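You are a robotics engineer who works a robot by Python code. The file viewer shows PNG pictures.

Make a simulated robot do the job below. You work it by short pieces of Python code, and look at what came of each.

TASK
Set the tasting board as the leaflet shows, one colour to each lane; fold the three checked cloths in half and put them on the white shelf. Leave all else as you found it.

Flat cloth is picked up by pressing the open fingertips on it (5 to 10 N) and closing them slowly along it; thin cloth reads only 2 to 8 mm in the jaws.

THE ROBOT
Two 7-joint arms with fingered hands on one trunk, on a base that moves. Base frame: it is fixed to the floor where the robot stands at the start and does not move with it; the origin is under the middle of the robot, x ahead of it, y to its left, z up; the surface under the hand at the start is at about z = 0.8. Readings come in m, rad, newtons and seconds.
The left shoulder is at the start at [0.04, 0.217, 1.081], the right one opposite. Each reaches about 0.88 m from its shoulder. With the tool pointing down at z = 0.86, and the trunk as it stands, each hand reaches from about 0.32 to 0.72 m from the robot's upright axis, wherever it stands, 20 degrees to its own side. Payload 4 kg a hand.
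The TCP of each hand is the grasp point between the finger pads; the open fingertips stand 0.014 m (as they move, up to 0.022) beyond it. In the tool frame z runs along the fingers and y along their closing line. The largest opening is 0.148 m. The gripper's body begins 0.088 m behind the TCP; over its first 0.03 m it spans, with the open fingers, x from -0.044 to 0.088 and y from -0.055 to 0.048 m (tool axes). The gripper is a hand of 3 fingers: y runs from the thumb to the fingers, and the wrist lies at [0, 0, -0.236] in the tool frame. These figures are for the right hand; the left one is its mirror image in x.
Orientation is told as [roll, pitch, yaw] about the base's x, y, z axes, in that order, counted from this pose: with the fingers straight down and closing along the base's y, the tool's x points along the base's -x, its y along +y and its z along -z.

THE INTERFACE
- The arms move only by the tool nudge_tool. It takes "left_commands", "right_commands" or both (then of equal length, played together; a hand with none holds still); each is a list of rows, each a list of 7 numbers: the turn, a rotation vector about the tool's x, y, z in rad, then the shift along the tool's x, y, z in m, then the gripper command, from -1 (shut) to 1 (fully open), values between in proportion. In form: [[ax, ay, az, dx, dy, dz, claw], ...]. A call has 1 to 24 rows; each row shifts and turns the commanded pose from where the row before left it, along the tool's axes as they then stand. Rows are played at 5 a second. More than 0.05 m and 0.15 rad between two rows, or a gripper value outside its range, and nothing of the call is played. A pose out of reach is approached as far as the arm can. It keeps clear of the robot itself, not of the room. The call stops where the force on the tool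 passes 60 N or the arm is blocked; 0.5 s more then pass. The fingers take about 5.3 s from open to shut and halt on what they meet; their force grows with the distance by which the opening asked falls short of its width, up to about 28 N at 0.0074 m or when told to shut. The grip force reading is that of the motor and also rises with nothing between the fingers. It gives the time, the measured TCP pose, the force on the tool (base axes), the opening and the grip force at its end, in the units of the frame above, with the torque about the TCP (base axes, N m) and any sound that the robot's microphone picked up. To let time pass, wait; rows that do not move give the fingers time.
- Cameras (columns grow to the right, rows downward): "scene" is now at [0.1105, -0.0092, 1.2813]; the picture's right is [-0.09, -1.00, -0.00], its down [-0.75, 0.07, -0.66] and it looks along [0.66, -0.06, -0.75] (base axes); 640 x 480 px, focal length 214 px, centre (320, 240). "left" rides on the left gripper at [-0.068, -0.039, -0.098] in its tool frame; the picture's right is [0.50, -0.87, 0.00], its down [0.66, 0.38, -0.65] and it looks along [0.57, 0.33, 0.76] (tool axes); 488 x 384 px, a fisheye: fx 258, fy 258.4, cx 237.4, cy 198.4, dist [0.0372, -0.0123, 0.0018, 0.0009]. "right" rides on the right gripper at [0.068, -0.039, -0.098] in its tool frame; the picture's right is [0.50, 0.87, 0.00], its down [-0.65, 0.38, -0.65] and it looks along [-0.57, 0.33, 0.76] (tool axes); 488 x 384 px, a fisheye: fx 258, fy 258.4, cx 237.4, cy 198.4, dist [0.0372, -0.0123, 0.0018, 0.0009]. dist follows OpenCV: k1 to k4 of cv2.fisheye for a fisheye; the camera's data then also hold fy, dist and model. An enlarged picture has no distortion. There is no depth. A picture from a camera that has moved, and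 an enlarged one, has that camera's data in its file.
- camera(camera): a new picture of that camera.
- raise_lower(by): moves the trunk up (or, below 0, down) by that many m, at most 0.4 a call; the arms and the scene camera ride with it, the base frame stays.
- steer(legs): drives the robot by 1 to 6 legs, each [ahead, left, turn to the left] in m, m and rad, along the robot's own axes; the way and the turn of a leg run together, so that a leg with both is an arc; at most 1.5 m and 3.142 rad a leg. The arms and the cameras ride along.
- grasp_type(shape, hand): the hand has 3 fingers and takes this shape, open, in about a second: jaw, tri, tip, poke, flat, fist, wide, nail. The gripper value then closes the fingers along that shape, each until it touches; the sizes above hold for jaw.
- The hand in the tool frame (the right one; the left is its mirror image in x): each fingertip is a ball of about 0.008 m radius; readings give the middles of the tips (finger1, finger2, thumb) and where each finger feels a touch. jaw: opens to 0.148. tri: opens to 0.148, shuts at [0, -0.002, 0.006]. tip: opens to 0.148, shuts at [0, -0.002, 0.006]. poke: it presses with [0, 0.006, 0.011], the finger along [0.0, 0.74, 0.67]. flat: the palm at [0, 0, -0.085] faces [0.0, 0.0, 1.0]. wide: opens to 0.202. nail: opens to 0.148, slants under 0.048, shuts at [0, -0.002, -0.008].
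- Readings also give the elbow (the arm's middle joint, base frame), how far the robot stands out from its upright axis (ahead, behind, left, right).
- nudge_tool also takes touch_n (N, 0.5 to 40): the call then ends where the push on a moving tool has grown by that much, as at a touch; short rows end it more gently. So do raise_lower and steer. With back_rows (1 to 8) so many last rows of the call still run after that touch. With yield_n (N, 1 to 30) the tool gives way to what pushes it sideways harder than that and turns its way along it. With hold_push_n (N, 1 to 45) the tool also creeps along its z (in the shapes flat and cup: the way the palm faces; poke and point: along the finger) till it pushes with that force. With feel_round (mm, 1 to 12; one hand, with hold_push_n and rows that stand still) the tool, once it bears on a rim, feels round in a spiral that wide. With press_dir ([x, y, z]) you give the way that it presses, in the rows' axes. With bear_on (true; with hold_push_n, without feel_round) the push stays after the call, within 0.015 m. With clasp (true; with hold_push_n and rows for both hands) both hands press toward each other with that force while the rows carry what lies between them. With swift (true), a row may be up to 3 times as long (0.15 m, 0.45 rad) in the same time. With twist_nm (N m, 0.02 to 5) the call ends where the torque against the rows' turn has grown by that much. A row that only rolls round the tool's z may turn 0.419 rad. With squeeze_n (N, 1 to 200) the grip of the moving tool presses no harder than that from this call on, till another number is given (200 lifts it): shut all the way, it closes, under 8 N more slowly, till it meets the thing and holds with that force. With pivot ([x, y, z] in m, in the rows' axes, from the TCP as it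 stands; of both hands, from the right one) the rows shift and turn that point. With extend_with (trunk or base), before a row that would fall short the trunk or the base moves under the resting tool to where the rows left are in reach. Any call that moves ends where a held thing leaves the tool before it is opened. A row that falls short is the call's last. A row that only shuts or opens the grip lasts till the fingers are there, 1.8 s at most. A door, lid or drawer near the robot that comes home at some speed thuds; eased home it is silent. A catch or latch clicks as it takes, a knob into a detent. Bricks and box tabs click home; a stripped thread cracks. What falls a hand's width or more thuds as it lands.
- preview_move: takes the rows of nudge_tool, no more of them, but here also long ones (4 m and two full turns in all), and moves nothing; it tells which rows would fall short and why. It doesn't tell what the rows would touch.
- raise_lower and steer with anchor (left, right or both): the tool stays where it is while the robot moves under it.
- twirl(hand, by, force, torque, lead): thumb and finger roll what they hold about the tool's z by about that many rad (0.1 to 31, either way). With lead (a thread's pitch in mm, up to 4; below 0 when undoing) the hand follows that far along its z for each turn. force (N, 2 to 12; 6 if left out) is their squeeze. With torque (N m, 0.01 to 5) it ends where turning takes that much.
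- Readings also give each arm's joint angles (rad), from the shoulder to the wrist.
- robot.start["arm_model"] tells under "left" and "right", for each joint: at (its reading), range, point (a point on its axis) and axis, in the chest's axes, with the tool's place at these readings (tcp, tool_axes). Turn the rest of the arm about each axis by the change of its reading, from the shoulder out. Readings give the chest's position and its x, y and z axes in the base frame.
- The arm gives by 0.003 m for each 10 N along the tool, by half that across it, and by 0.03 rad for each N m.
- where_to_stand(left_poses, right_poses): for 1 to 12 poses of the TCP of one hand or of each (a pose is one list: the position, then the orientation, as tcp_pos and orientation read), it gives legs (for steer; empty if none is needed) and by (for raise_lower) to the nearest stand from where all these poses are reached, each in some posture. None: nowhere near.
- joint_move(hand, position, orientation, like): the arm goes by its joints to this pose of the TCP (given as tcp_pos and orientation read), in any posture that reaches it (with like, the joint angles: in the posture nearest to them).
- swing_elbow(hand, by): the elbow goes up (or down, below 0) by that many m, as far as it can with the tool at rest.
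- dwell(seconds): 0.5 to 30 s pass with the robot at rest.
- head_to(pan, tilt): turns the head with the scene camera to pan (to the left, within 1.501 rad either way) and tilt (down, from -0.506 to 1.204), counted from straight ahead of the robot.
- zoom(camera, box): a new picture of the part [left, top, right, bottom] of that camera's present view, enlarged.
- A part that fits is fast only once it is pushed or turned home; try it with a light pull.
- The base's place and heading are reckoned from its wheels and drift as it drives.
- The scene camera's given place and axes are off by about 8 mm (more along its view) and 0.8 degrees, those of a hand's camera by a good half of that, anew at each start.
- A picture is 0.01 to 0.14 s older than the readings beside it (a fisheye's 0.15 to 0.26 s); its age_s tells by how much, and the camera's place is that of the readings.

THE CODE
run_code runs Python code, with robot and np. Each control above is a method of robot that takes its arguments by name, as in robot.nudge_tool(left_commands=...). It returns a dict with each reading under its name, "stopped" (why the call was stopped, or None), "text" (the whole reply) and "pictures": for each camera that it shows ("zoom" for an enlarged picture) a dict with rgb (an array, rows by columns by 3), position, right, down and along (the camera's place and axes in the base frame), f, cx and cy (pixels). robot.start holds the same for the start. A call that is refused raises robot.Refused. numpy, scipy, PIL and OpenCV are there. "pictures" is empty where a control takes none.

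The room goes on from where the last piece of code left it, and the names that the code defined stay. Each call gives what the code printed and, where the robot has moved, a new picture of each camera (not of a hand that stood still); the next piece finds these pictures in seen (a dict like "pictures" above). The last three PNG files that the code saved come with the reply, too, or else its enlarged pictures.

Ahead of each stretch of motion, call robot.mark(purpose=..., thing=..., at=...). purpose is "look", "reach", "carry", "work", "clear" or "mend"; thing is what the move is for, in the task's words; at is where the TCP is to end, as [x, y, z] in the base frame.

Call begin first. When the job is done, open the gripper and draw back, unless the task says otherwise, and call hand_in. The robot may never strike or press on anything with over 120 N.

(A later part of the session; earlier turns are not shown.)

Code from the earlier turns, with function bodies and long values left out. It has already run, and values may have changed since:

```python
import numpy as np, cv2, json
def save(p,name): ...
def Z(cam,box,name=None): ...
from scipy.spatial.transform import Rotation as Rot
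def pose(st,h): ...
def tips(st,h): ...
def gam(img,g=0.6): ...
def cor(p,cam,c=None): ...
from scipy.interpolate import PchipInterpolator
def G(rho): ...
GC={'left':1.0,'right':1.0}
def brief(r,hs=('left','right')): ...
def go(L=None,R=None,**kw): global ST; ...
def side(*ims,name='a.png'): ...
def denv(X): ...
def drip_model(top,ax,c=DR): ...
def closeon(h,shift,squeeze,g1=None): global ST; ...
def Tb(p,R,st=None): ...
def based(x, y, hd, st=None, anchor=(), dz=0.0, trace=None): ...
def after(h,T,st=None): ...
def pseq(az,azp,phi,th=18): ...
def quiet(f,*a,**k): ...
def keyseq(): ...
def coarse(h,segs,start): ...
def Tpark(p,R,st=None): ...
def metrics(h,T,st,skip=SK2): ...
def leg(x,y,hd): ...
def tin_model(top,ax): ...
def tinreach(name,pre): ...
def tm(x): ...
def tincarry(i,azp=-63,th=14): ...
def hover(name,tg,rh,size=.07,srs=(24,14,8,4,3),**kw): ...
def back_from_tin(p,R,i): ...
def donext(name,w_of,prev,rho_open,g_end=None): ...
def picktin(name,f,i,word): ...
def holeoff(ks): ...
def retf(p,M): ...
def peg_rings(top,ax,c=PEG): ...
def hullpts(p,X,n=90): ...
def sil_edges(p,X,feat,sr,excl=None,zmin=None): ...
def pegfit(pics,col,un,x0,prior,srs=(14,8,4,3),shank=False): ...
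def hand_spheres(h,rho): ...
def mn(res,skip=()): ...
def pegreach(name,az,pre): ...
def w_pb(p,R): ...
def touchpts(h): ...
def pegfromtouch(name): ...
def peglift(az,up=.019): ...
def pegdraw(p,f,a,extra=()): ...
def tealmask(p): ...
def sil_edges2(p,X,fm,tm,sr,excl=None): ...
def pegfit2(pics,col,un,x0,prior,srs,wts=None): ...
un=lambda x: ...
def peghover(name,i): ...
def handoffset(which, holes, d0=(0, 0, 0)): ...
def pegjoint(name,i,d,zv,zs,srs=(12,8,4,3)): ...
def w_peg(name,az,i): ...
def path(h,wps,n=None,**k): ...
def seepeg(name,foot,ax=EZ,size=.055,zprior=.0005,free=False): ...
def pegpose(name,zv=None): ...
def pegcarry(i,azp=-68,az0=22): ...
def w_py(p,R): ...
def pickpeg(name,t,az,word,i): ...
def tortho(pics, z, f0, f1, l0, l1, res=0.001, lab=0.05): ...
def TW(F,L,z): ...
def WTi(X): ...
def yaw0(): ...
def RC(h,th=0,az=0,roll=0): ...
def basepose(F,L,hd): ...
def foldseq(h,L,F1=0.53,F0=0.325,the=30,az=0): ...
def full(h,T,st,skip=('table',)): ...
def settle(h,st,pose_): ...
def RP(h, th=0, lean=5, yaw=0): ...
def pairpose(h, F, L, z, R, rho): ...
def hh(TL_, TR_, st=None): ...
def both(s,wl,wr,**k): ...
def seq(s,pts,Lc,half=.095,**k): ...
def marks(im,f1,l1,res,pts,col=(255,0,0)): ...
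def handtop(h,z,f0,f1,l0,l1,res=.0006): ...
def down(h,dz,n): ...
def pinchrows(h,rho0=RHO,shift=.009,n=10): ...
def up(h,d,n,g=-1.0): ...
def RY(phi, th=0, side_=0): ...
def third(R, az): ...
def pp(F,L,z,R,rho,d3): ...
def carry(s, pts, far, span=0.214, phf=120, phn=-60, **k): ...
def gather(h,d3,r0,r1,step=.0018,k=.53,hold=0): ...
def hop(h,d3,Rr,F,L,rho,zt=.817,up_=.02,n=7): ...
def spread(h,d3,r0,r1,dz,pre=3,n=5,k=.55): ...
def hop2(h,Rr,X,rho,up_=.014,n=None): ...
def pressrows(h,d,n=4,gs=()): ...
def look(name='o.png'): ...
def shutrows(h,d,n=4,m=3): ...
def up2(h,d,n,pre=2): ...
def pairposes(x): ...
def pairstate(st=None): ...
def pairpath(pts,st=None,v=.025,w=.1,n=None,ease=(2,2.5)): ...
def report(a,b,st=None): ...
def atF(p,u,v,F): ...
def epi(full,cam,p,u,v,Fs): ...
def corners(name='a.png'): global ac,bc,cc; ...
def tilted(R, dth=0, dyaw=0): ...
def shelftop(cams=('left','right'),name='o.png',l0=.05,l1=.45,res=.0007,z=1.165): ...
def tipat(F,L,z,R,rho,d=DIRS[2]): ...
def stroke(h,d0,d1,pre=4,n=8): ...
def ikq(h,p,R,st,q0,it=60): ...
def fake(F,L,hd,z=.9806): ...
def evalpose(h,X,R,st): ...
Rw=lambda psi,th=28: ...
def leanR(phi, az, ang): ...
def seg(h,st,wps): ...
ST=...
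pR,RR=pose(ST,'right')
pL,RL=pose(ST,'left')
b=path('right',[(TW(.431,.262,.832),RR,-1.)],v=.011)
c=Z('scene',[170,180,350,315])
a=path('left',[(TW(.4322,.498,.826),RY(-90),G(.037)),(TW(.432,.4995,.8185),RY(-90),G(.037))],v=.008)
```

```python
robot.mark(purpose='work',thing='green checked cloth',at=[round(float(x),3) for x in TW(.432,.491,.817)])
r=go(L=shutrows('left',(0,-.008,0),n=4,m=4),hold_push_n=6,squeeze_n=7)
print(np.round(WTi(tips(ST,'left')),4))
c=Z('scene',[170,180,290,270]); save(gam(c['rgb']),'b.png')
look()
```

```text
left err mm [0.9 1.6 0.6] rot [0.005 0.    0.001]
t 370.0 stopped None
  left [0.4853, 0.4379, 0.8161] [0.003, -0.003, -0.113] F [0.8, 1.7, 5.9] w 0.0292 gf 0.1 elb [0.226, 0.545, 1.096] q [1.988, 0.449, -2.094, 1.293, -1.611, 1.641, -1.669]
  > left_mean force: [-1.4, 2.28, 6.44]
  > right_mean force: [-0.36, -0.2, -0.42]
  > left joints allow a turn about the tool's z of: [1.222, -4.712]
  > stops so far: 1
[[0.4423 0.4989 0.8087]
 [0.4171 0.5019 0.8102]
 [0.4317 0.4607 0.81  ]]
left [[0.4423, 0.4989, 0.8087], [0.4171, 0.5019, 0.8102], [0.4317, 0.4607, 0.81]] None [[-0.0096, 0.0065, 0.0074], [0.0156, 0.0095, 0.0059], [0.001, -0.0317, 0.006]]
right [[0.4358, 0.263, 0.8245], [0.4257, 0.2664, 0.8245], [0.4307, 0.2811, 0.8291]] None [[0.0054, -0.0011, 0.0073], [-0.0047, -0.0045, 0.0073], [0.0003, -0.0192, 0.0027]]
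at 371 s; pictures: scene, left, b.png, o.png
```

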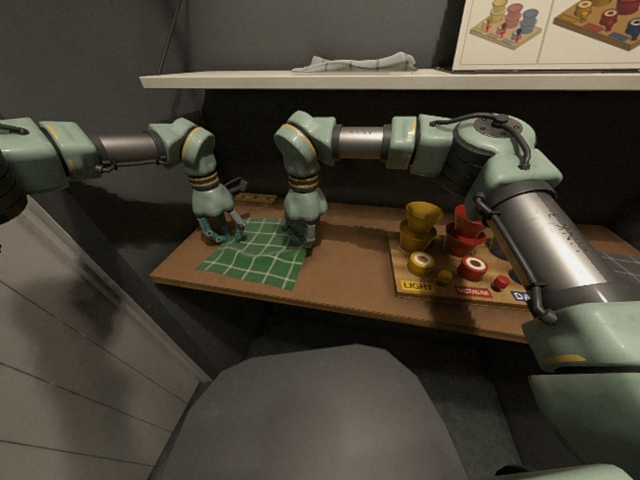

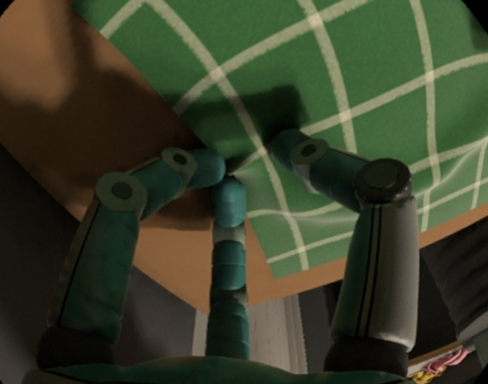

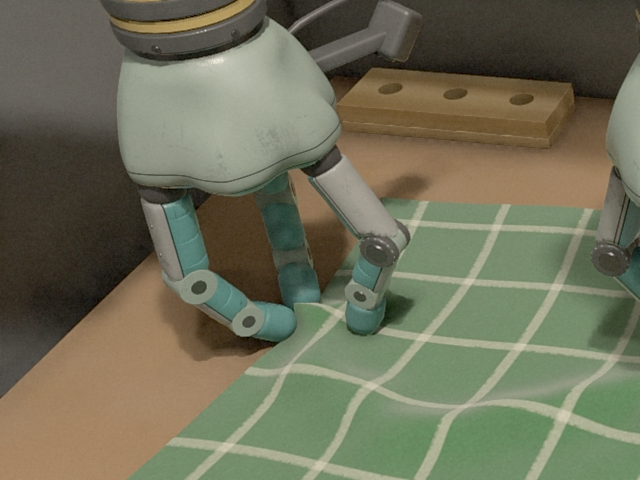

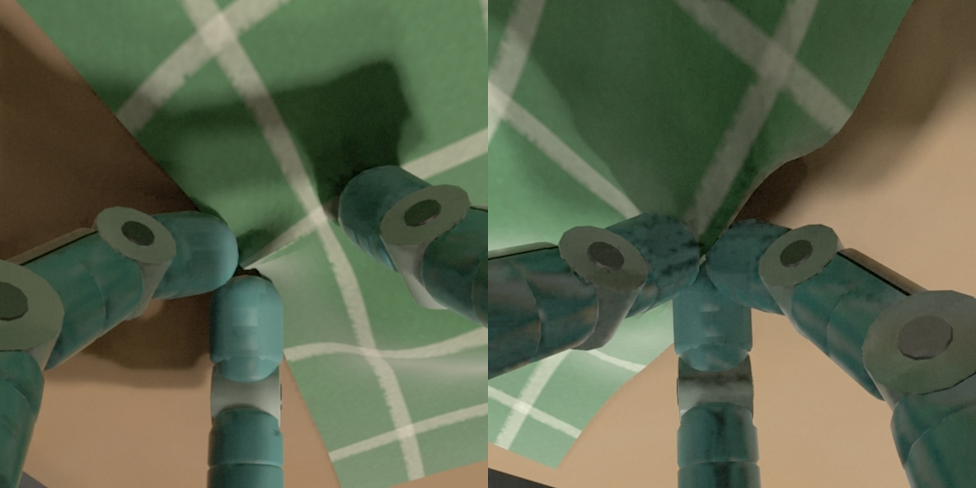

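```python
r=go(L=shutrows('left',(0,-.002,0),n=2,m=6),hold_push_n=6,squeeze_n=7)
print(np.round(WTi(tips(ST,'left')),4))
c=Z('scene',[170,180,290,270]); save(gam(c['rgb']),'b.png')
look()
```

```text
left err mm [-0.3  0.2 -1.6] rot [ 0.001 -0.004  0.001]
t 372.6 stopped None
  left [0.4848, 0.4361, 0.8145] [0.004, -0.007, -0.112] F [1.0, 2.2, 5.3] w 0.0176 gf 7.1 elb [0.226, 0.546, 1.096] q [1.986, 0.449, -2.091, 1.304, -1.614, 1.632, -1.655]
  > left_mean force: [0.62, 2.54, 5.24]
  > right_mean force: [0.1, -0.17, -0.69]
  > left joints allow a turn about the tool's z of: [1.222, -4.712]
  > stops so far: 1
[[0.4388 0.4931 0.8087]
 [0.4282 0.4887 0.8089]
 [0.4324 0.4677 0.8097]]
left [[0.4388, 0.4931, 0.8087], [0.4282, 0.4887, 0.8089], [0.4324, 0.4677, 0.8097]] None [[-0.0064, 0.0025, 0.0059], [0.0042, -0.0018, 0.0056], [0.0, -0.0228, 0.0047]]
right [[0.4356, 0.2631, 0.8248], [0.4255, 0.2665, 0.8248], [0.4305, 0.2812, 0.8294]] None [[0.0054, -0.0011, 0.0073], [-0.0047, -0.0045, 0.0073], [0.0003, -0.0192, 0.0027]]
at 373 s; pictures: scene, left, b.png, o.png
```

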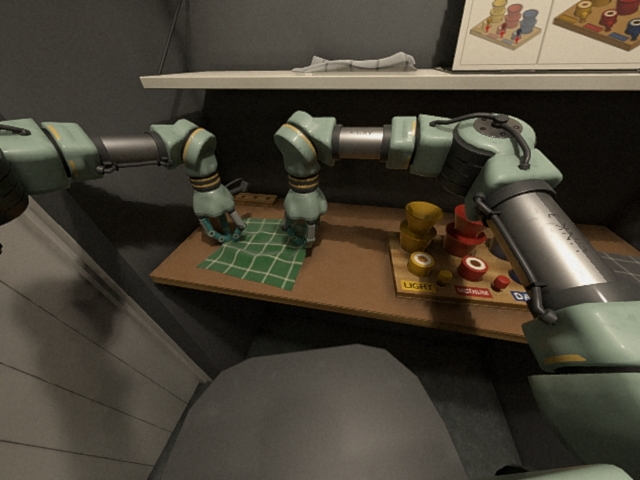

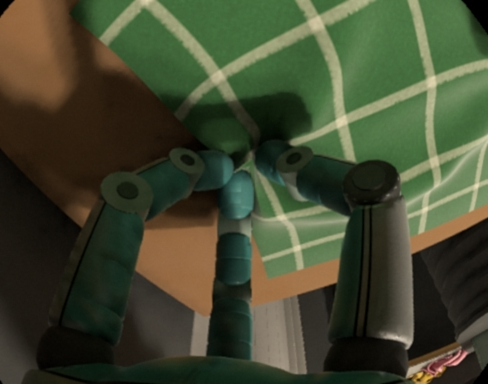

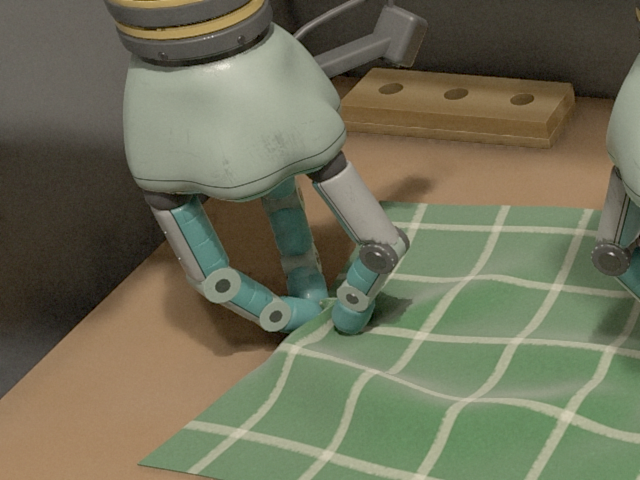

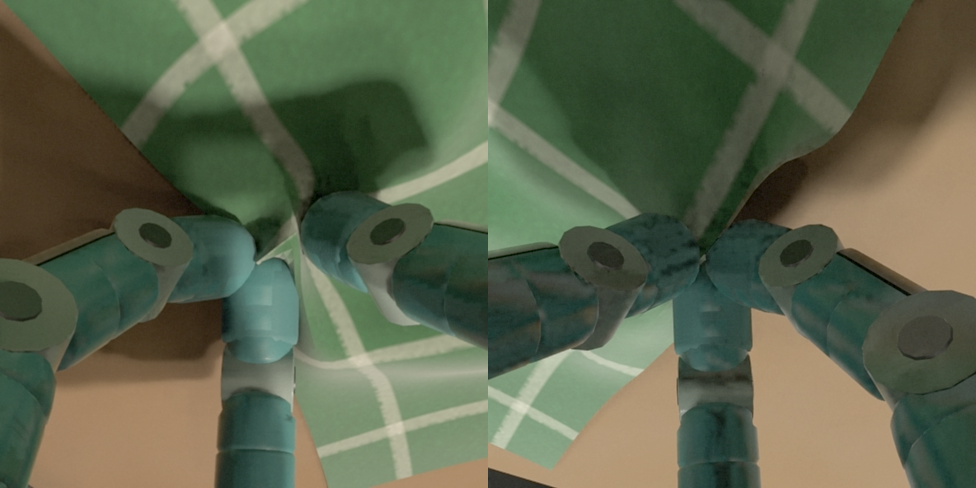

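```python
robot.mark(purpose='work',thing='green checked cloth',at=[round(float(x),3) for x in TW(.432,.491,.835)])
r=go(L=up2('left',(0,0,.022),7,pre=3),squeeze_n=11)
c=Z('scene',[170,180,350,315]); save(gam(c['rgb']),'b.png')
look()
```

```text
left err mm [-0.8 -0.7 -2.4] rot [-0.001  0.005 -0.   ]
t 374.9 stopped None
  left [0.484, 0.4354, 0.8341] [0.002, -0.002, -0.112] F [-0.2, 0.1, -0.2] w 0.0122 gf 11.3 elb [0.223, 0.543, 1.106] q [2.019, 0.442, -2.093, 1.285, -1.602, 1.677, -1.689]
  > left joints allow a turn about the tool's z of: [1.222, -4.712]
  > stops so far: 1
left [[0.4373, 0.4911, 0.8286], [0.4291, 0.4857, 0.828], [0.431, 0.4687, 0.8301]] None [[-0.0056, 0.0013, 0.0055], [0.0026, -0.004, 0.0061], [0.0007, -0.021, 0.004]]
right [[0.4357, 0.263, 0.8248], [0.4256, 0.2664, 0.8248], [0.4306, 0.2811, 0.8294]] None [[0.0054, -0.0011, 0.0073], [-0.0047, -0.0045, 0.0073], [0.0003, -0.0192, 0.0027]]
at 375 s; pictures: scene, left, b.png, o.png
```

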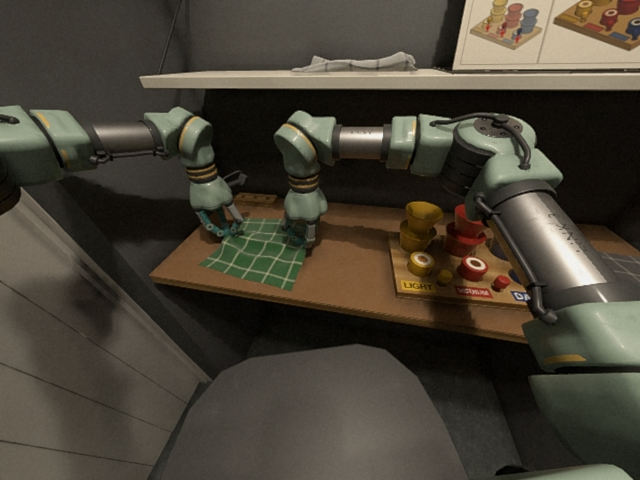

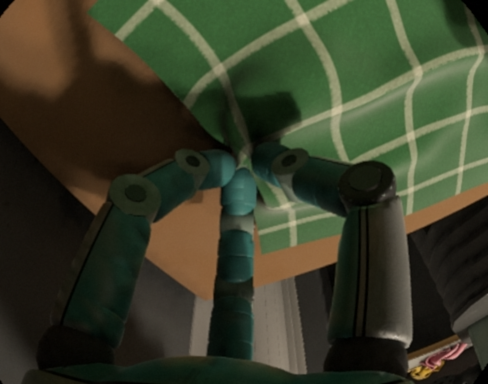

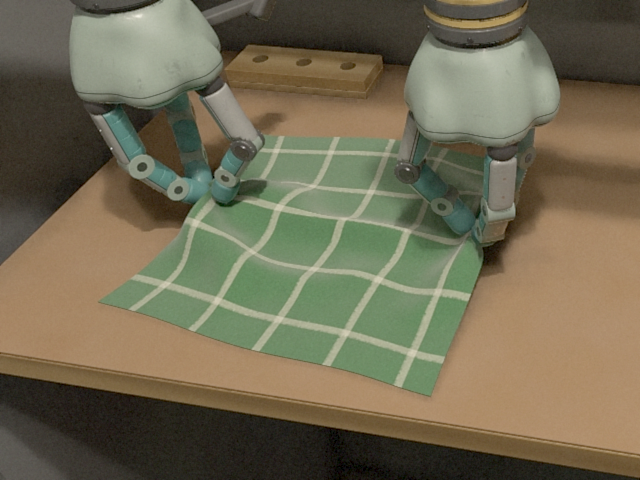

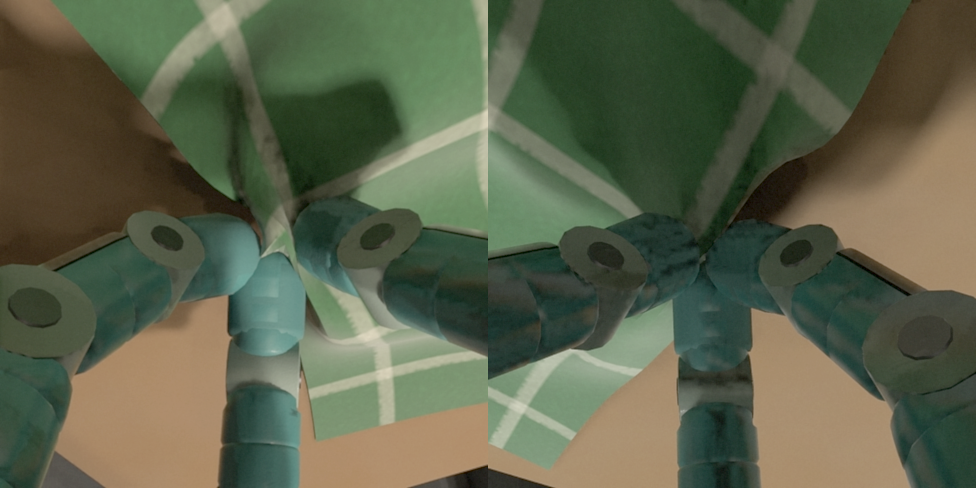

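```python
def lat(pts,st=None,v=.022,w=.09,n=None,ease=(2,2.5),g=None):
    # both hands side by side; pts: F, Lmid, z, tilt, side lean left, side lean right, span
    st=st or ST
    def ps(x):
        F,L,z,t,sl,sr,sp=x[:7]
        return {'left':(TW(F,L+sp/2,z),RY(-90,t,sl)),'right':(TW(F,L-sp/2,z),RY(90,t,sr))}
    (pl,Rl),(pr,Rr)=pose(st,'left'),pose(st,'right');A,B=WTi(pl),WTi(pr)
    eF=TW(1,0,0)-TW(0,0,0);eL=TW(0,1,0)-TW(0,0,0)
    tl=lambda R:np.degrees(np.arctan2(R[:,2]@eF,-R[2,2]));sd=lambda R:np.degrees(np.arcsin(R[:,2]@eL))
    x0=np.array([*(A+B)/2,(tl(Rl)+tl(Rr))/2,sd(Rl),sd(Rr),A[1]-B[1]]);X=[x0]
    for p in pts: X.append(np.r_[p,X[-1][len(p):]])
    X=np.array(X,float);c=[]
    for u,v_ in zip(X,X[1:]):
        A,B=ps(u),ps(v_);c.append(max(max(np.linalg.norm(A[h][0]-B[h][0])/v,Rot.from_matrix(A[h][1].T@B[h][1]).magnitude()/w) for h in A)+1e-3)
    s=np.r_[0,np.cumsum(c)];n=n or int(np.ceil(s[-1]+2));k=np.arange(n)+.5;sp=np.minimum(1,np.minimum(k/ease[0],(n-k)/ease[1]));u=np.minimum(np.cumsum(sp)/sp.sum()*s[-1],s[-1])
    Y=PchipInterpolator(s,X)(u);P0=ps(x0);out={}
    for h in ('left','right'):
        p,R=pose(st,h);dp=p-P0[h][0];dR=Rot.from_matrix(R@P0[h][1].T).as_rotvec();T=[(p,R,GC[h])]
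        for y,ui in zip(Y,u):
            f=max(0,1-ui/min(s[-1],6));q,Rq=ps(y)[h];T.append((q+f*dp,Rot.from_rotvec(f*dR).as_matrix()@Rq,-1.0))
        out[h]=T
    lat.x0=x0
    return out['left'],out['right']
print(RY(-90,0,15)[:,2]@(TW(0,1,0)-TW(0,0,0)))
for sl,sr,Lm in ((0,0,.402),(15,5,.42),(22,10,.43)):
    print('==',sl,sr,Lm)
    a,b=lat([(.425,.378,.86,8,0,0,.224),(.40,.385,.915,17,sl*.5,sr*.5,.224),(.365,.40,.975,22,sl,sr,.224)])
    report(a,b)
    s1=after('right',b,after('left',a));x,y,hd=s1['robot x, y, heading']
    tr=[];s2=based(x,y,hd,s1,dz=.22,trace=tr)
    for s in tr[3::4]:
        T=lambda h:[(*pose(s,h),-1.)]*2
        print('  up',full('left',T('left'),s),'|',full('right',T('right'),s))
    a2,b2=lat([(.45,Lm,1.19,28,sl,sr,.224),(.59,Lm,1.187,32,sl,sr,.224)],st=s2)
    report(a2,b2,s2)
print(lat.x0)
```

```text
0.2588190451025208
== 0 0 0.402
10 rows; L j3 0.47 q4 1.28-1.74 err 0.000 [(0.0272, 'shelf', 'wrist'), (0.0338, 'lwall', 'fore'), (0.1271, 'holder', 'f0')] 
   R j2 0.52 q4 1.46-1.68 err 0.000 [(0.0275, 'shelf', 'elbow'), (0.0457, 'leaflet', 'elbow'), (0.0831, 'dy', 'elbow')] 
   hands (0.102, 'cam', 'cam', 3) max step [0.022, 0.073, 0.022, 0.074]
  up j3 0.58 q4 1.74-1.74 err 0.000 [(0.0531, 'lwall', 'fore'), (0.0575, 'shelf', 'f0'), (0.2722, 'wall', 'cam')] | j2 0.52 q4 1.66-1.66 err 0.000 [(0.0575, 'shelf', 'f0'), (0.084, 'leaflet', 'elbow'), (0.2664, 'lwall', 'f2')]
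  up j3 0.58 q4 1.74-1.74 err 0.000 [(0.0531, 'lwall', 'fore'), (0.076, 'shelf', 'f0'), (0.2722, 'wall', 'cam')] | j2 0.52 q4 1.66-1.66 err 0.000 [(0.076, 'shelf', 'f0'), (0.084, 'leaflet', 'elbow'), (0.2664, 'lwall', 'f2')]
13 rows; L j3 0.58 q4 0.80-1.74 err 0.000 [(0.0007, 'shelf', 'f1'), (0.0286, 'lwall', 'fore'), (0.06, 'wall', 'f0')] 
   R j2 0.47 q4 1.03-1.66 err 0.000 [(0.0007, 'shelf', 'f1'), (0.06, 'leaflet', 'elbow'), (0.06, 'wall', 'f0')] 
   hands (0.102, 'cam', 'cam', 0) max step [0.021, 0.029, 0.021, 0.029]
== 15 5 0.42
10 rows; L j3 0.47 q4 1.28-1.83 err 0.000 [(0.0272, 'shelf', 'wrist'), (0.0338, 'lwall', 'fore'), (0.1271, 'holder', 'f0')] 
   R j2 0.57 q4 1.46-1.73 err 0.000 [(0.0275, 'shelf', 'elbow'), (0.0451, 'leaflet', 'elbow'), (0.0831, 'dy', 'elbow')] 
   hands (0.08, 'wrist', 'wrist', 10) max step [0.022, 0.078, 0.022, 0.074]
  up j3 0.47 q4 1.83-1.83 err 0.000 [(0.0525, 'shelf', 'cam'), (0.0805, 'lwall', 'f1'), (0.2666, 'wall', 'cam')] | j2 0.57 q4 1.73-1.73 err 0.000 [(0.0567, 'shelf', 'f0'), (0.0732, 'leaflet', 'elbow'), (0.2702, 'lwall', 'f2')]
  up j3 0.47 q4 1.83-1.83 err 0.000 [(0.0781, 'shelf', 'f0'), (0.0805, 'lwall', 'f1'), (0.2666, 'wall', 'cam')] | j2 0.57 q4 1.73-1.73 err 0.000 [(0.0732, 'leaflet', 'elbow'), (0.0749, 'shelf', 'f0'), (0.2702, 'lwall', 'f2')]
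13 rows; L j3 0.47 q4 0.88-1.83 err 0.000 [(0.0031, 'shelf', 'f1'), (0.0556, 'lwall', 'fore'), (0.0618, 'wall', 'cam')] 
   R j2 0.48 q4 1.04-1.73 err 0.000 [(0.0, 'shelf', 'f1'), (0.0542, 'leaflet', 'elbow'), (0.0591, 'wall', 'f0')] 
   hands (0.08, 'wrist', 'wrist', 0) max step [0.021, 0.028, 0.021, 0.028]
== 22 10 0.43
10 rows; L j3 0.42 q4 1.28-1.86 err 0.000 [(0.0272, 'shelf', 'wrist'), (0.0338, 'lwall', 'fore'), (0.1271, 'holder', 'f0')] 
   R j2 0.63 q4 1.46-1.80 err 0.000 [(0.027, 'shelf', 'elbow'), (0.0445, 'leaflet', 'elbow'), (0.0831, 'dy', 'elbow')] 
   hands (0.073, 'wrist', 'wrist', 10) max step [0.022, 0.101, 0.022, 0.074]
  up j3 0.42 q4 1.86-1.86 err 0.000 [(0.0457, 'shelf', 'cam'), (0.0825, 'lwall', 'f1'), (0.2632, 'wall', 'cam')] | j2 0.63 q4 1.80-1.80 err 0.000 [(0.0559, 'shelf', 'f0'), (0.0632, 'leaflet', 'elbow'), (0.2737, 'wall', 'elbow')]
  up j3 0.42 q4 1.86-1.86 err 0.000 [(0.0791, 'shelf', 'f0'), (0.0825, 'lwall', 'f1'), (0.2632, 'wall', 'cam')] | j2 0.63 q4 1.80-1.80 err 0.000 [(0.0632, 'leaflet', 'elbow'), (0.0733, 'shelf', 'f0'), (0.2737, 'wall', 'elbow')]
13 rows; L j3 0.41 q4 0.89-1.86 err 0.000 [(0.0039, 'shelf', 'f2'), (0.0525, 'lwall', 'f1'), (0.0569, 'wall', 'cam')] 
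   R j2 0.52 q4 1.08-1.80 err 0.000 [(-0.0007, 'shelf', 'f1'), (0.0458, 'leaflet', 'elbow'), (0.0581, 'wall', 'f0')] 
   hands (0.073, 'wrist', 'wrist', 0) max step [0.022, 0.028, 0.022, 0.028]
[ 0.365  0.4    1.195 22.    22.    10.     0.224]
at 375 s; pictures: none, as the robot has not moved
```

```python
print(list(denv(np.zeros((1,3))).keys()))
def drod(p,R,rho,h='left'):
    S_,nm=hand_spheres(h,rho);X=WTi(p+S_[:,:3]@R.T);A=np.array([.505,.563,1.162]);B=np.array([.683,.563,1.31]);u=np.clip((X-A)@(B-A)/((B-A)@(B-A)),0,1)
    d=np.linalg.norm(X-(A+u[:,None]*(B-A)),axis=1)-S_[:,3]-.003;j=d.argmin();return round(float(d[j]),4),nm[j]
for sl in (0,15,22,30):
    for Lt in (.515,.525,.535,.545):
        o=[min(drod(TW(F,Lt,1.188),RY(-90,30,sl),.010) for F in np.arange(.46,.60,.01)),drod(TW(.59,Lt,1.188),RY(-90,30,sl),.025)]
        print(sl,Lt,o)
```

```text
['shelf', 'wall', 'table', 'board', 'holder', 'leaflet', 'rwall', 'lwall']
0 0.515 [(0.0081, 'f0'), (0.0049, 'f0')]
0 0.525 [(-0.0018, 'f0'), (-0.0051, 'f0')]
0 0.535 [(-0.0115, 'f0'), (-0.0151, 'f0')]
0 0.545 [(-0.0118, 'f0'), (-0.0059, 'f0')]
15 0.515 [(0.0195, 'f0'), (0.0174, 'f1')]
15 0.525 [(0.0096, 'f0'), (0.0075, 'f1')]
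15 0.535 [(-0.0003, 'f0'), (-0.0025, 'f1')]
15 0.545 [(-0.0097, 'f0'), (-0.0123, 'f1')]
22 0.515 [(0.0222, 'f0'), (0.0195, 'f1')]
22 0.525 [(0.0122, 'f0'), (0.0101, 'f1')]
22 0.535 [(0.0022, 'f0'), (0.0009, 'f1')]
22 0.545 [(-0.0078, 'f0'), (-0.0089, 'f1')]
30 0.515 [(0.0241, 'f0'), (0.0216, 'f1')]
30 0.525 [(0.0141, 'f0'), (0.0119, 'f1')]
30 0.535 [(0.0042, 'f0'), (0.0027, 'f1')]
30 0.545 [(-0.0058, 'f0'), (-0.0049, 'f1')]
at 375 s; pictures: none, as the robot has not moved
```

```python
a,b=lat([(.425,.378,.86,8,0,0,.224),(.40,.385,.915,17,7,2,.224),(.365,.405,.975,22,15,5,.224)],v=.017,w=.07)
report(a,b)
robot.mark(purpose='work',thing='green checked cloth',at=[round(float(x),3) for x in TW(.365,.405,.975)])
r=go(L=a,R=b)
c=Z('scene',[130,110,370,290]); save(gam(c['rgb']),'b.png')
look()
```

```text
12 rows; L j3 0.47 q4 1.28-1.82 err 0.000 [(0.0273, 'shelf', 'wrist'), (0.0337, 'lwall', 'fore'), (0.1271, 'holder', 'f0')] 
   R j2 0.56 q4 1.46-1.72 err 0.000 [(0.0272, 'shelf', 'elbow'), (0.0454, 'leaflet', 'elbow'), (0.0831, 'dy', 'elbow')] 
   hands (0.08, 'wrist', 'wrist', 11) max step [0.018, 0.064, 0.018, 0.064]
left err mm [ 0.3  0.5 -0.3] rot [-0.001  0.004  0.001]
right err mm [-0.9  0.3  0.5] rot [-0.003  0.002 -0.002]
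t 378.4 stopped None
  left [0.4212, 0.4705, 0.9747] [0.26, -0.38, -0.112] F [-0.1, 0.9, -0.5] w 0.0122 gf 10.5 elb [0.108, 0.592, 1.191] q [2.426, 0.661, -2.091, 1.82, -1.873, 1.644, -1.302]
  right [0.3946, 0.2478, 0.9755] [-0.084, 0.382, 3.028] F [0.4, 0.9, -0.6] w 0.0104 gf 10.5 elb [0.324, -0.042, 1.18] q [2.18, 0.157, -1.588, 1.712, -1.988, 1.939, -0.361]
  > left joints allow a turn about the tool's z of: [1.745, -4.887]
  > right joints allow a turn about the tool's z of: [3.84, -2.618]
  > stops so far: 1
left [[0.3723, 0.5202, 0.9722], [0.3654, 0.5152, 0.9673], [0.3681, 0.4982, 0.9658]] None [[-0.0056, 0.0013, 0.0055], [0.0026, -0.004, 0.0061], [0.0007, -0.021, 0.004]]
right [[0.3717, 0.2949, 0.9708], [0.3623, 0.2983, 0.9673], [0.3647, 0.3126, 0.9746]] None [[0.0054, -0.0011, 0.0073], [-0.0047, -0.0045, 0.0073], [0.0003, -0.0192, 0.0027]]
at 379 s; pictures: scene, right, left, b.png, o.png
```

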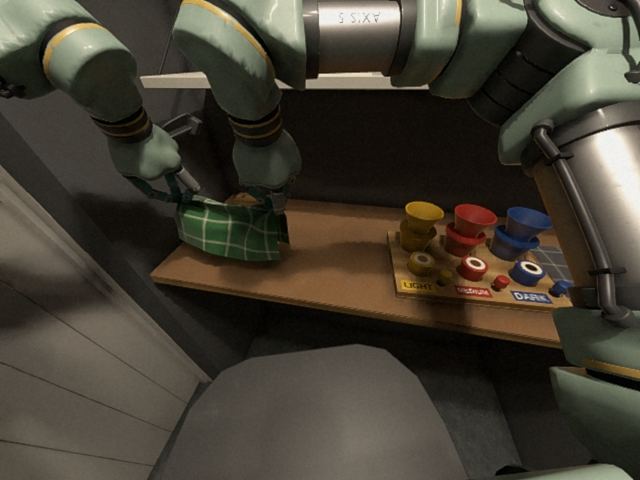

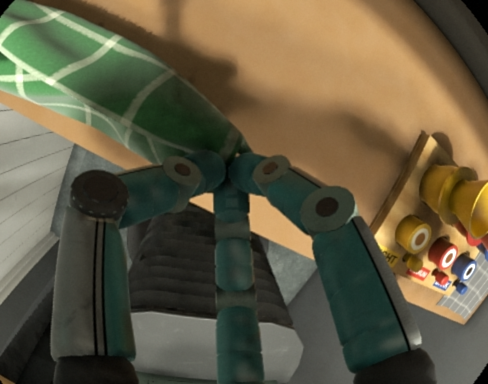

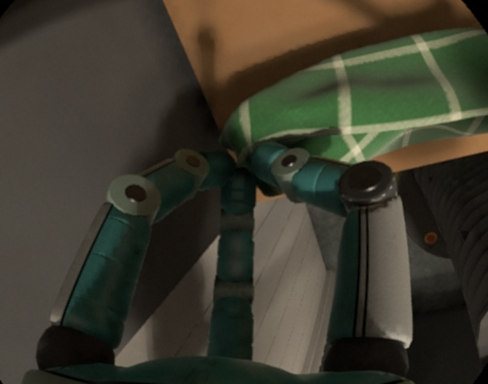

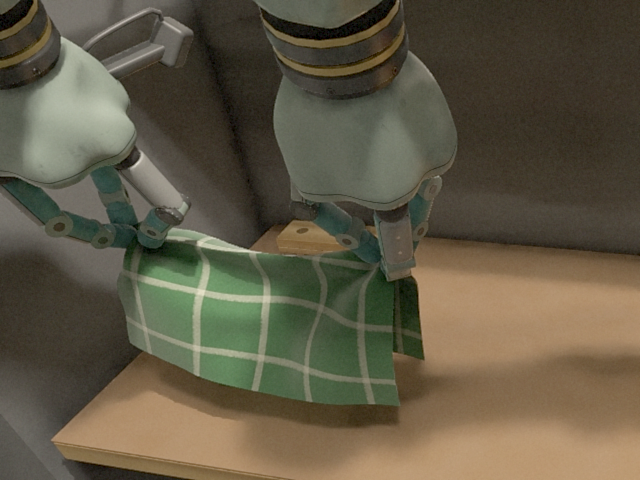

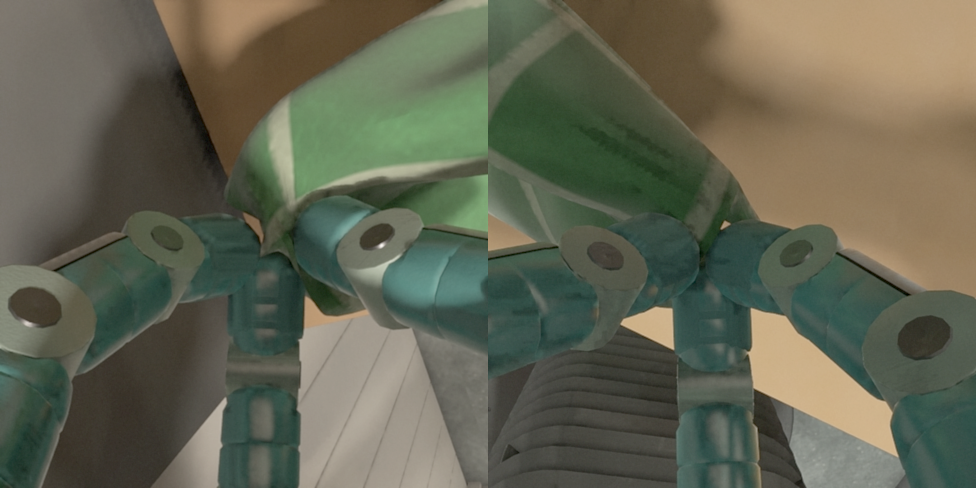

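```python
robot.mark(purpose='carry',thing='green checked cloth',at=[round(float(x),3) for x in TW(.585,.41,1.187)])
r=robot.raise_lower(by=.225);ST=r;brief(r)
print(WTi(pose(ST,'left')[0]),WTi(pose(ST,'right')[0]))
c=Z('scene',[130,110,450,350]); save(gam(c['rgb']),'b.png')
```

```text
t 382.4 stopped None
  left [0.4224, 0.4708, 1.1976] [0.26, -0.379, -0.112] F [-0.6, 0.9, -0.7] w 0.0122 gf 11.2 elb [0.108, 0.592, 1.417] q [2.428, 0.66, -2.096, 1.824, -1.869, 1.635, -1.295]
  right [0.3952, 0.2478, 1.198] [-0.082, 0.382, 3.028] F [0.1, 1.4, -0.5] w 0.0104 gf 10.5 elb [0.326, -0.042, 1.4029] q [2.173, 0.159, -1.585, 1.721, -1.995, 1.941, -0.356]
  > stops so far: 1
[0.3664 0.5179 1.1976] [0.3646 0.2933 1.198 ]
at 383 s; pictures: scene, right, left, b.png
```

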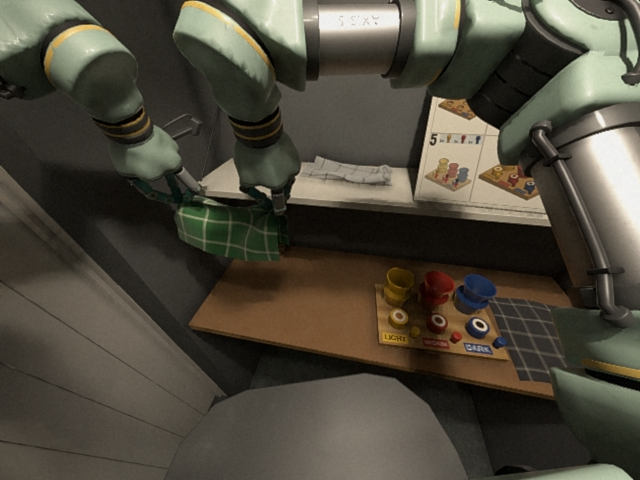

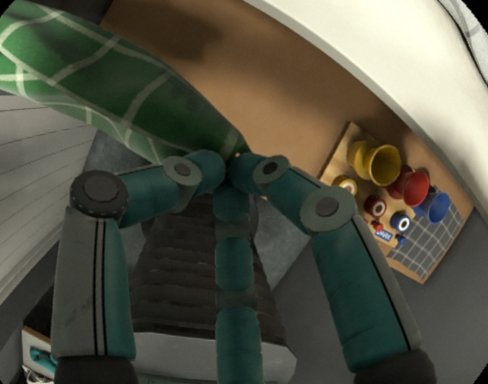

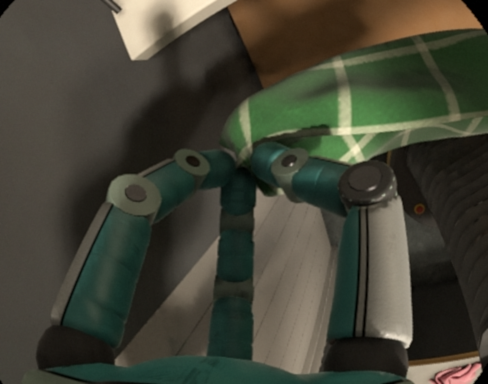

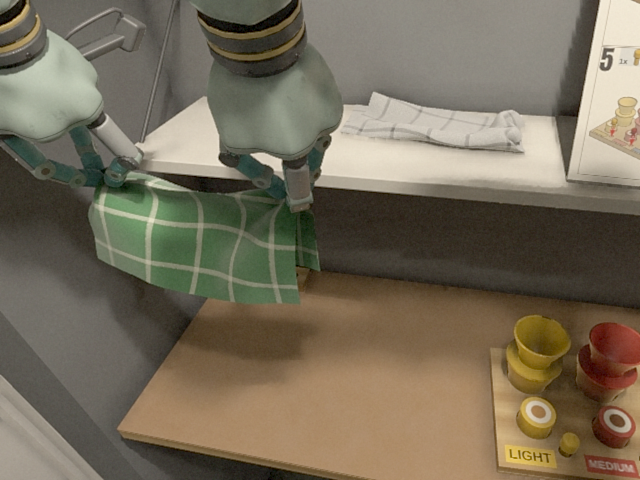

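```python
c=Z('scene',[285,140,400,200]); save(gam(c['rgb']),'b.png')
ps=cor(Z('scene',[190,120,430,220]),'scene');pl=cor(robot.camera(camera='left')['pictures']['left'],'left');pr=cor(robot.camera(camera='right')['pictures']['right'],'right')
im=np.vstack([tortho([p],1.163,.43,.70,0,.62,res=.0007) for p in (ps,pl,pr)]);save(im,'a.png')
```

```text
at 383 s; pictures: b.png, a.png
```

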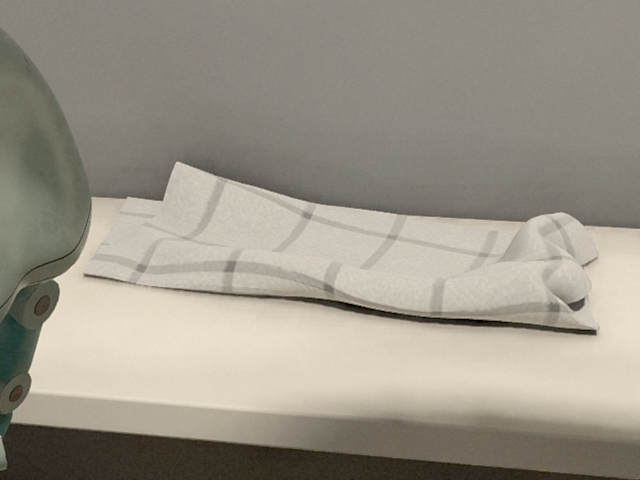

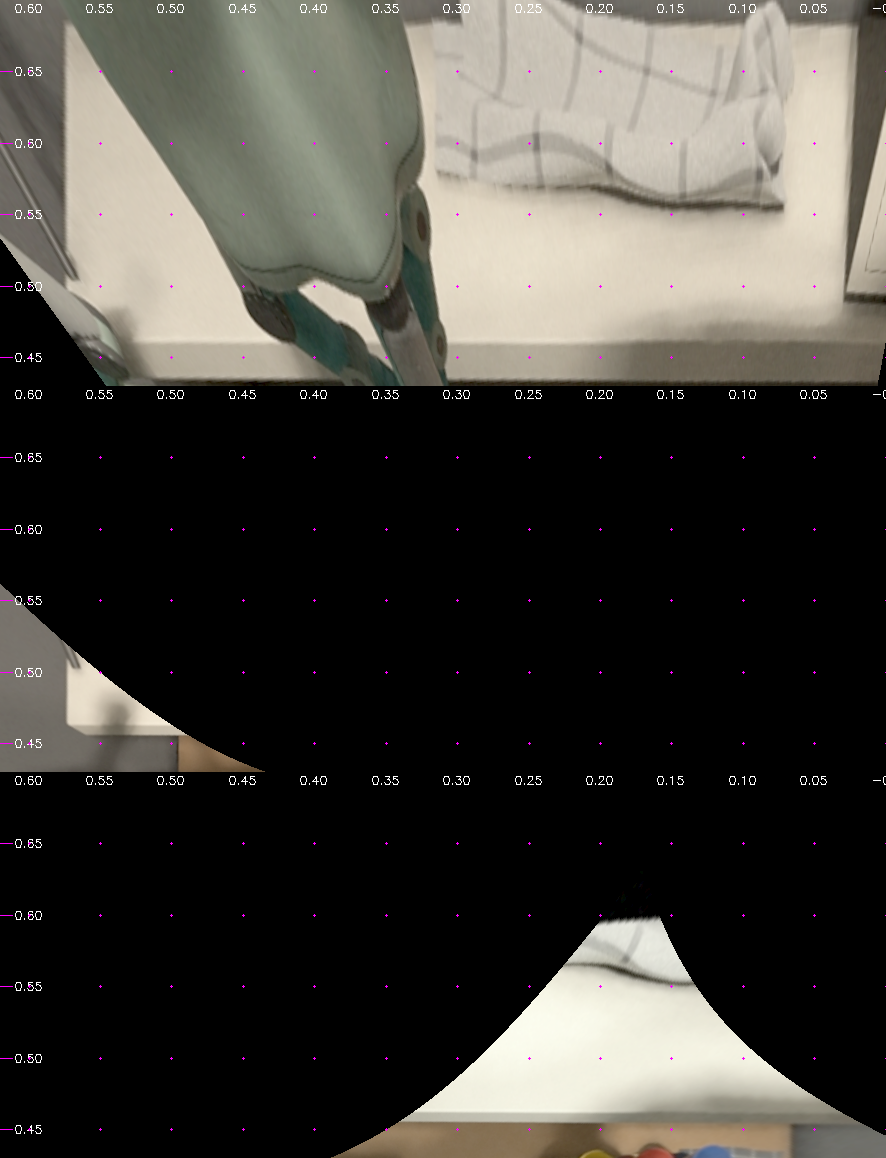

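```python
a,b=lat([(.45,.410,1.194,27,17,5,.229),(.52,.411,1.191,30,18,5,.229),(.585,.411,1.190,32,18,5,.229)],v=.016,w=.07)
report(a,b);print(min(drod(p,R,.01) for p,R,g in a))
robot.mark(purpose='carry',thing='green checked cloth',at=[round(float(x),3) for x in TW(.585,.411,1.19)])
r=go(L=a,R=b)
c=Z('scene',[170,110,370,260]); save(gam(c['rgb']),'b.png')
shelftop(l0=.22,l1=.62)
```

```text
16 rows; L j3 0.47 q4 0.95-1.82 err 0.000 [(0.0066, 'shelf', 'f1'), (0.0637, 'lwall', 'fore'), (0.0648, 'wall', 'cam')] 
   R j2 0.53 q4 1.13-1.72 err 0.000 [(0.003, 'shelf', 'f1'), (0.0475, 'leaflet', 'elbow'), (0.0641, 'wall', 'f0')] 
   hands (0.073, 'wrist', 'wrist', 10) max step [0.016, 0.02, 0.016, 0.018]
(0.011, 'f0')
left err mm [-0.  -1.7  2. ] rot [-0.001 -0.003 -0.004]
right err mm [ 0.9 -0.2  1.9] rot [ 0.01  -0.003 -0.001]
t 387.4 stopped None
  left [0.6404, 0.4519, 1.192] [0.314, -0.562, -0.117] F [-0.3, 1.0, -0.5] w 0.0119 gf 10.8 elb [0.242, 0.48, 1.36] q [2.08, 0.26, -2.035, 0.977, -1.897, 1.41, -1.491]
  right [0.6154, 0.2259, 1.1919] [-0.099, 0.56, 3.021] F [0.2, 1.9, -0.7] w 0.0101 gf 11.4 elb [0.3501, -0.028, 1.358] q [2.047, 0.133, -1.775, 1.14, -2.108, 1.672, -0.785]
  > left joints allow a turn about the tool's z of: [1.396, -4.887]
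  > right joints allow a turn about the tool's z of: [4.014, -2.269]
  > stops so far: 1
at 387 s; pictures: scene, right, left, b.png, o.png
```

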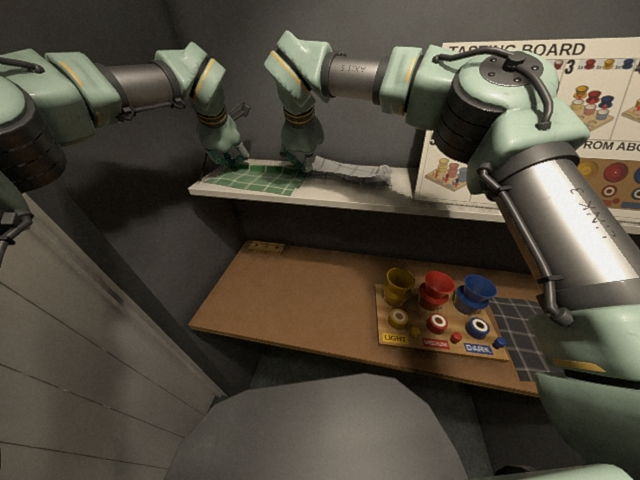

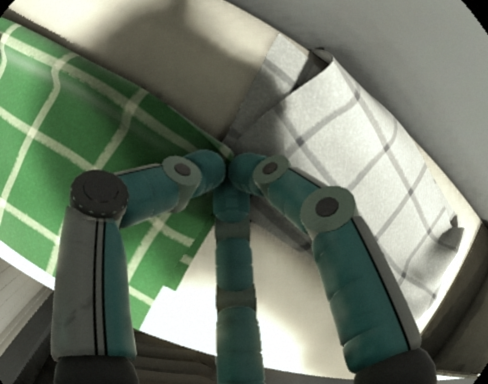

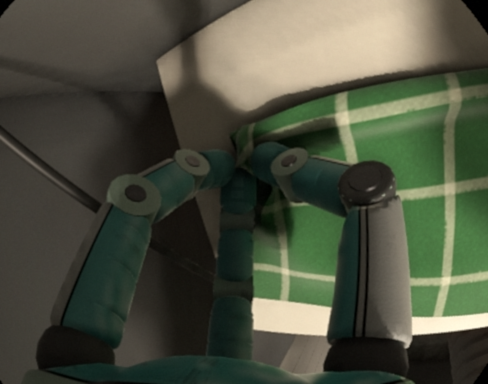

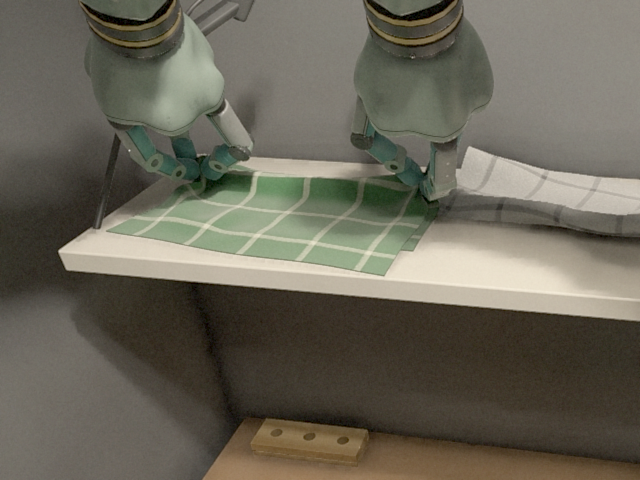

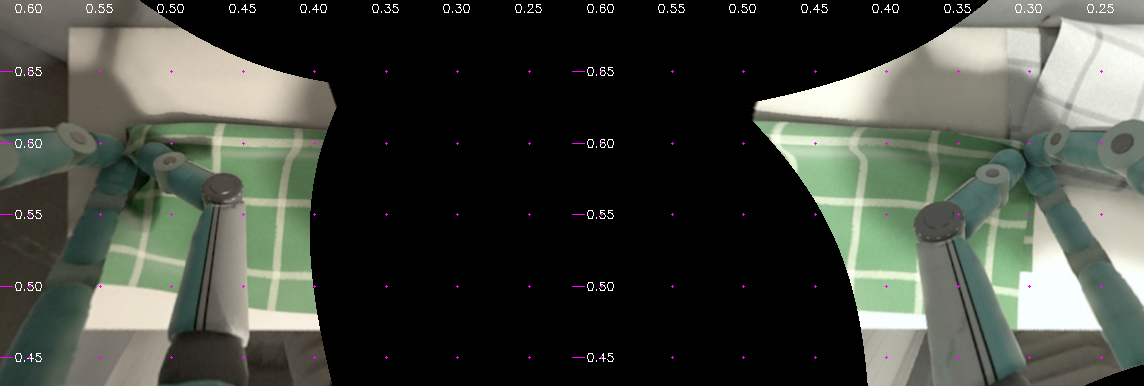

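```python
a1=Z('scene',[195,150,255,195]);a2=Z('scene',[265,155,325,200]);side(gam(a1['rgb']),gam(a2['rgb']),name='a.png')
b1=Z('left',[200,100,420,320]);b2=Z('right',[60,120,280,340]);side(gam(b1['rgb']),gam(b2['rgb']),name='b.png')
print(np.round(WTi(tips(ST,'left')),4),np.round(WTi(tips(ST,'right')),4))
ps=cor(Z('scene',[190,130,330,235]),'scene');save(tortho([ps],1.166,.43,.70,.22,.62,res=.0005),'c.png')
```

```text
[[0.5925 0.5267 1.1909]
 [0.5867 0.5219 1.1847]
 [0.59   0.5051 1.1829]] [[0.5943 0.2982 1.1887]
 [0.5856 0.3016 1.1836]
 [0.5867 0.3158 1.1914]]
at 387 s; pictures: a.png, b.png, c.png
```

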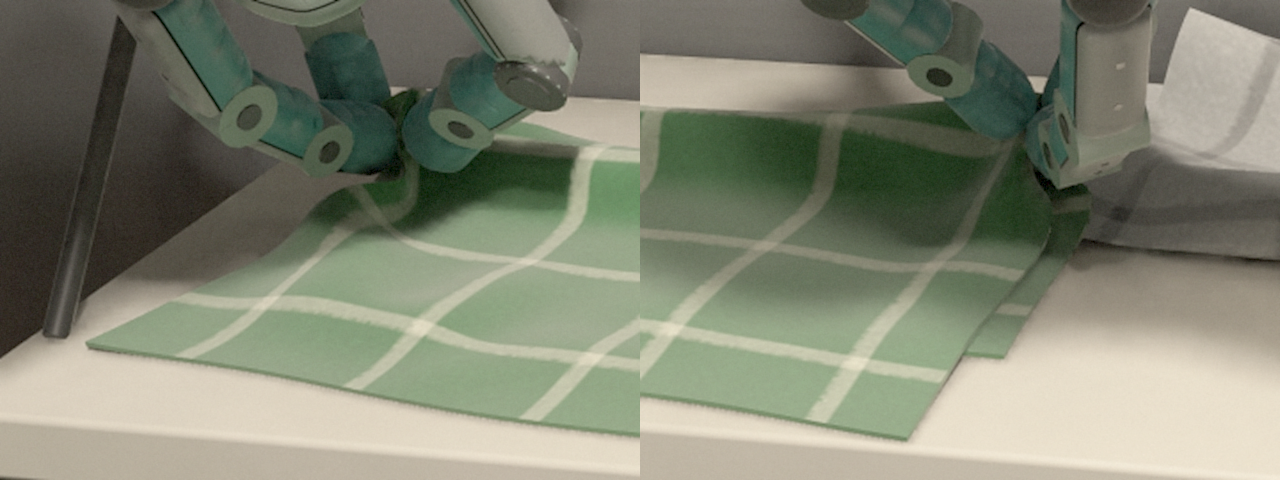

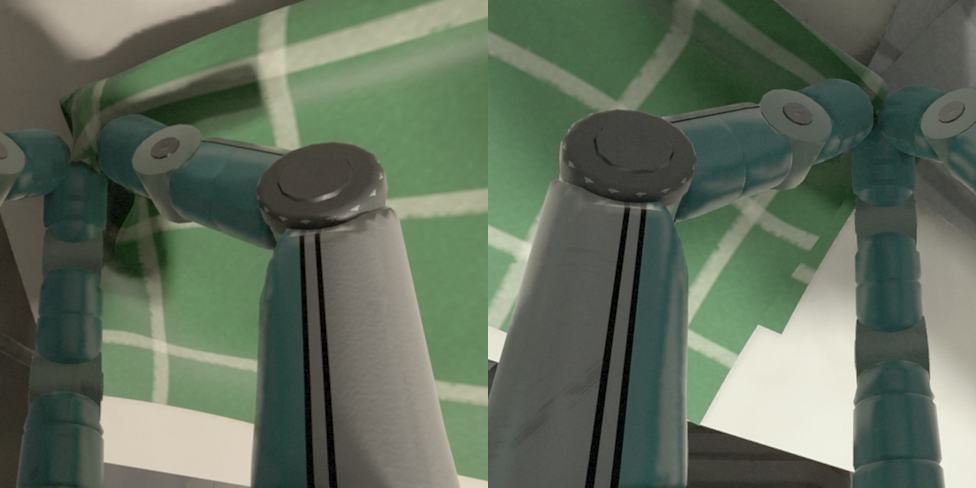

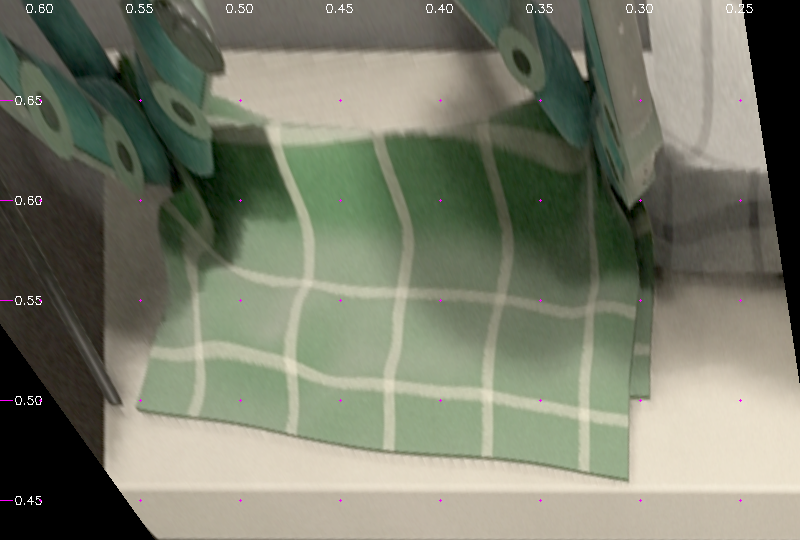

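```python
pl_,Rl_=pose(ST,'left');pr_,Rr_=pose(ST,'right')
a=path('left',[(pl_+[0,0,.001],Rl_,G(.014)),(pl_+[0,0,.003],Rl_,G(.021))],n=5,ease=False)
b=path('right',[(pr_+[0,0,.001],Rr_,G(.014)),(pr_+[0,0,.003],Rr_,G(.021))],n=5,ease=False)
a+=[a[-1]]*2;b+=[b[-1]]*2
a+=path('left',[(TW(.572,.516,1.215),Rl_,G(.022)),(TW(.52,.50,1.235),RY(-90,28,15),G(.025))],start=a[-1],n=7)[1:]
b+=path('right',[(TW(.572,.298,1.215),Rr_,G(.022)),(TW(.505,.335,1.228),RY(90,32,0),G(.028))],start=b[-1],n=7)[1:]
report(a,b);print(min(drod(p,R,.022) for p,R,g in a))
robot.mark(purpose='clear',thing='green checked cloth',at=[round(float(x),3) for x in TW(.505,.335,1.228)])
r=go(L=a,R=b)
c=Z('scene',[180,125,340,245]); save(gam(c['rgb']),'b.png')
save(tortho([cor(c,'scene')],1.165,.43,.70,.22,.62,res=.0005),'c.png')
shelftop(l0=.22,l1=.62)
```

```text
14 rows; L j3 0.53 q4 0.96-1.19 err 0.000 [(0.0086, 'shelf', 'f1'), (0.0653, 'wall', 'cam'), (0.0694, 'lwall', 'f1')] 
   R j2 0.37 q4 1.13-1.15 err 0.000 [(0.0048, 'shelf', 'f1'), (0.0474, 'leaflet', 'elbow'), (0.0632, 'wall', 'f0')] 
   hands (0.005, 'wrist', 'wrist', 14) max step [0.018, 0.027, 0.023, 0.026]
(0.0093, 'f1')
left err mm [-0.7  0.8 -0.2] rot [-0.003 -0.001  0.004]
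right err mm [-0.3  0.1 -0.3] rot [-0.003 -0.005  0.002]
t 391.6 stopped None
  left [0.5722, 0.4364, 1.2348] [0.258, -0.49, -0.108] F [-0.3, 0.8, -0.1] w 0.0331 gf 0.0 elb [0.201, 0.504, 1.404] q [2.238, 0.347, -2.03, 1.197, -1.838, 1.559, -1.497]
  right [0.5391, 0.2735, 1.2277] [0.003, 0.564, 3.032] F [0.6, 1.2, -0.5] w 0.04 gf 0.0 elb [0.313, 0.024, 1.4] q [2.183, -0.028, -1.808, 1.15, -2.066, 1.855, -0.735]
  > left joints allow a turn about the tool's z of: [1.396, -4.887]
  > right joints allow a turn about the tool's z of: [4.014, -2.269]
  > stops so far: 1
at 392 s; pictures: scene, right, left, b.png, c.png, o.png
```

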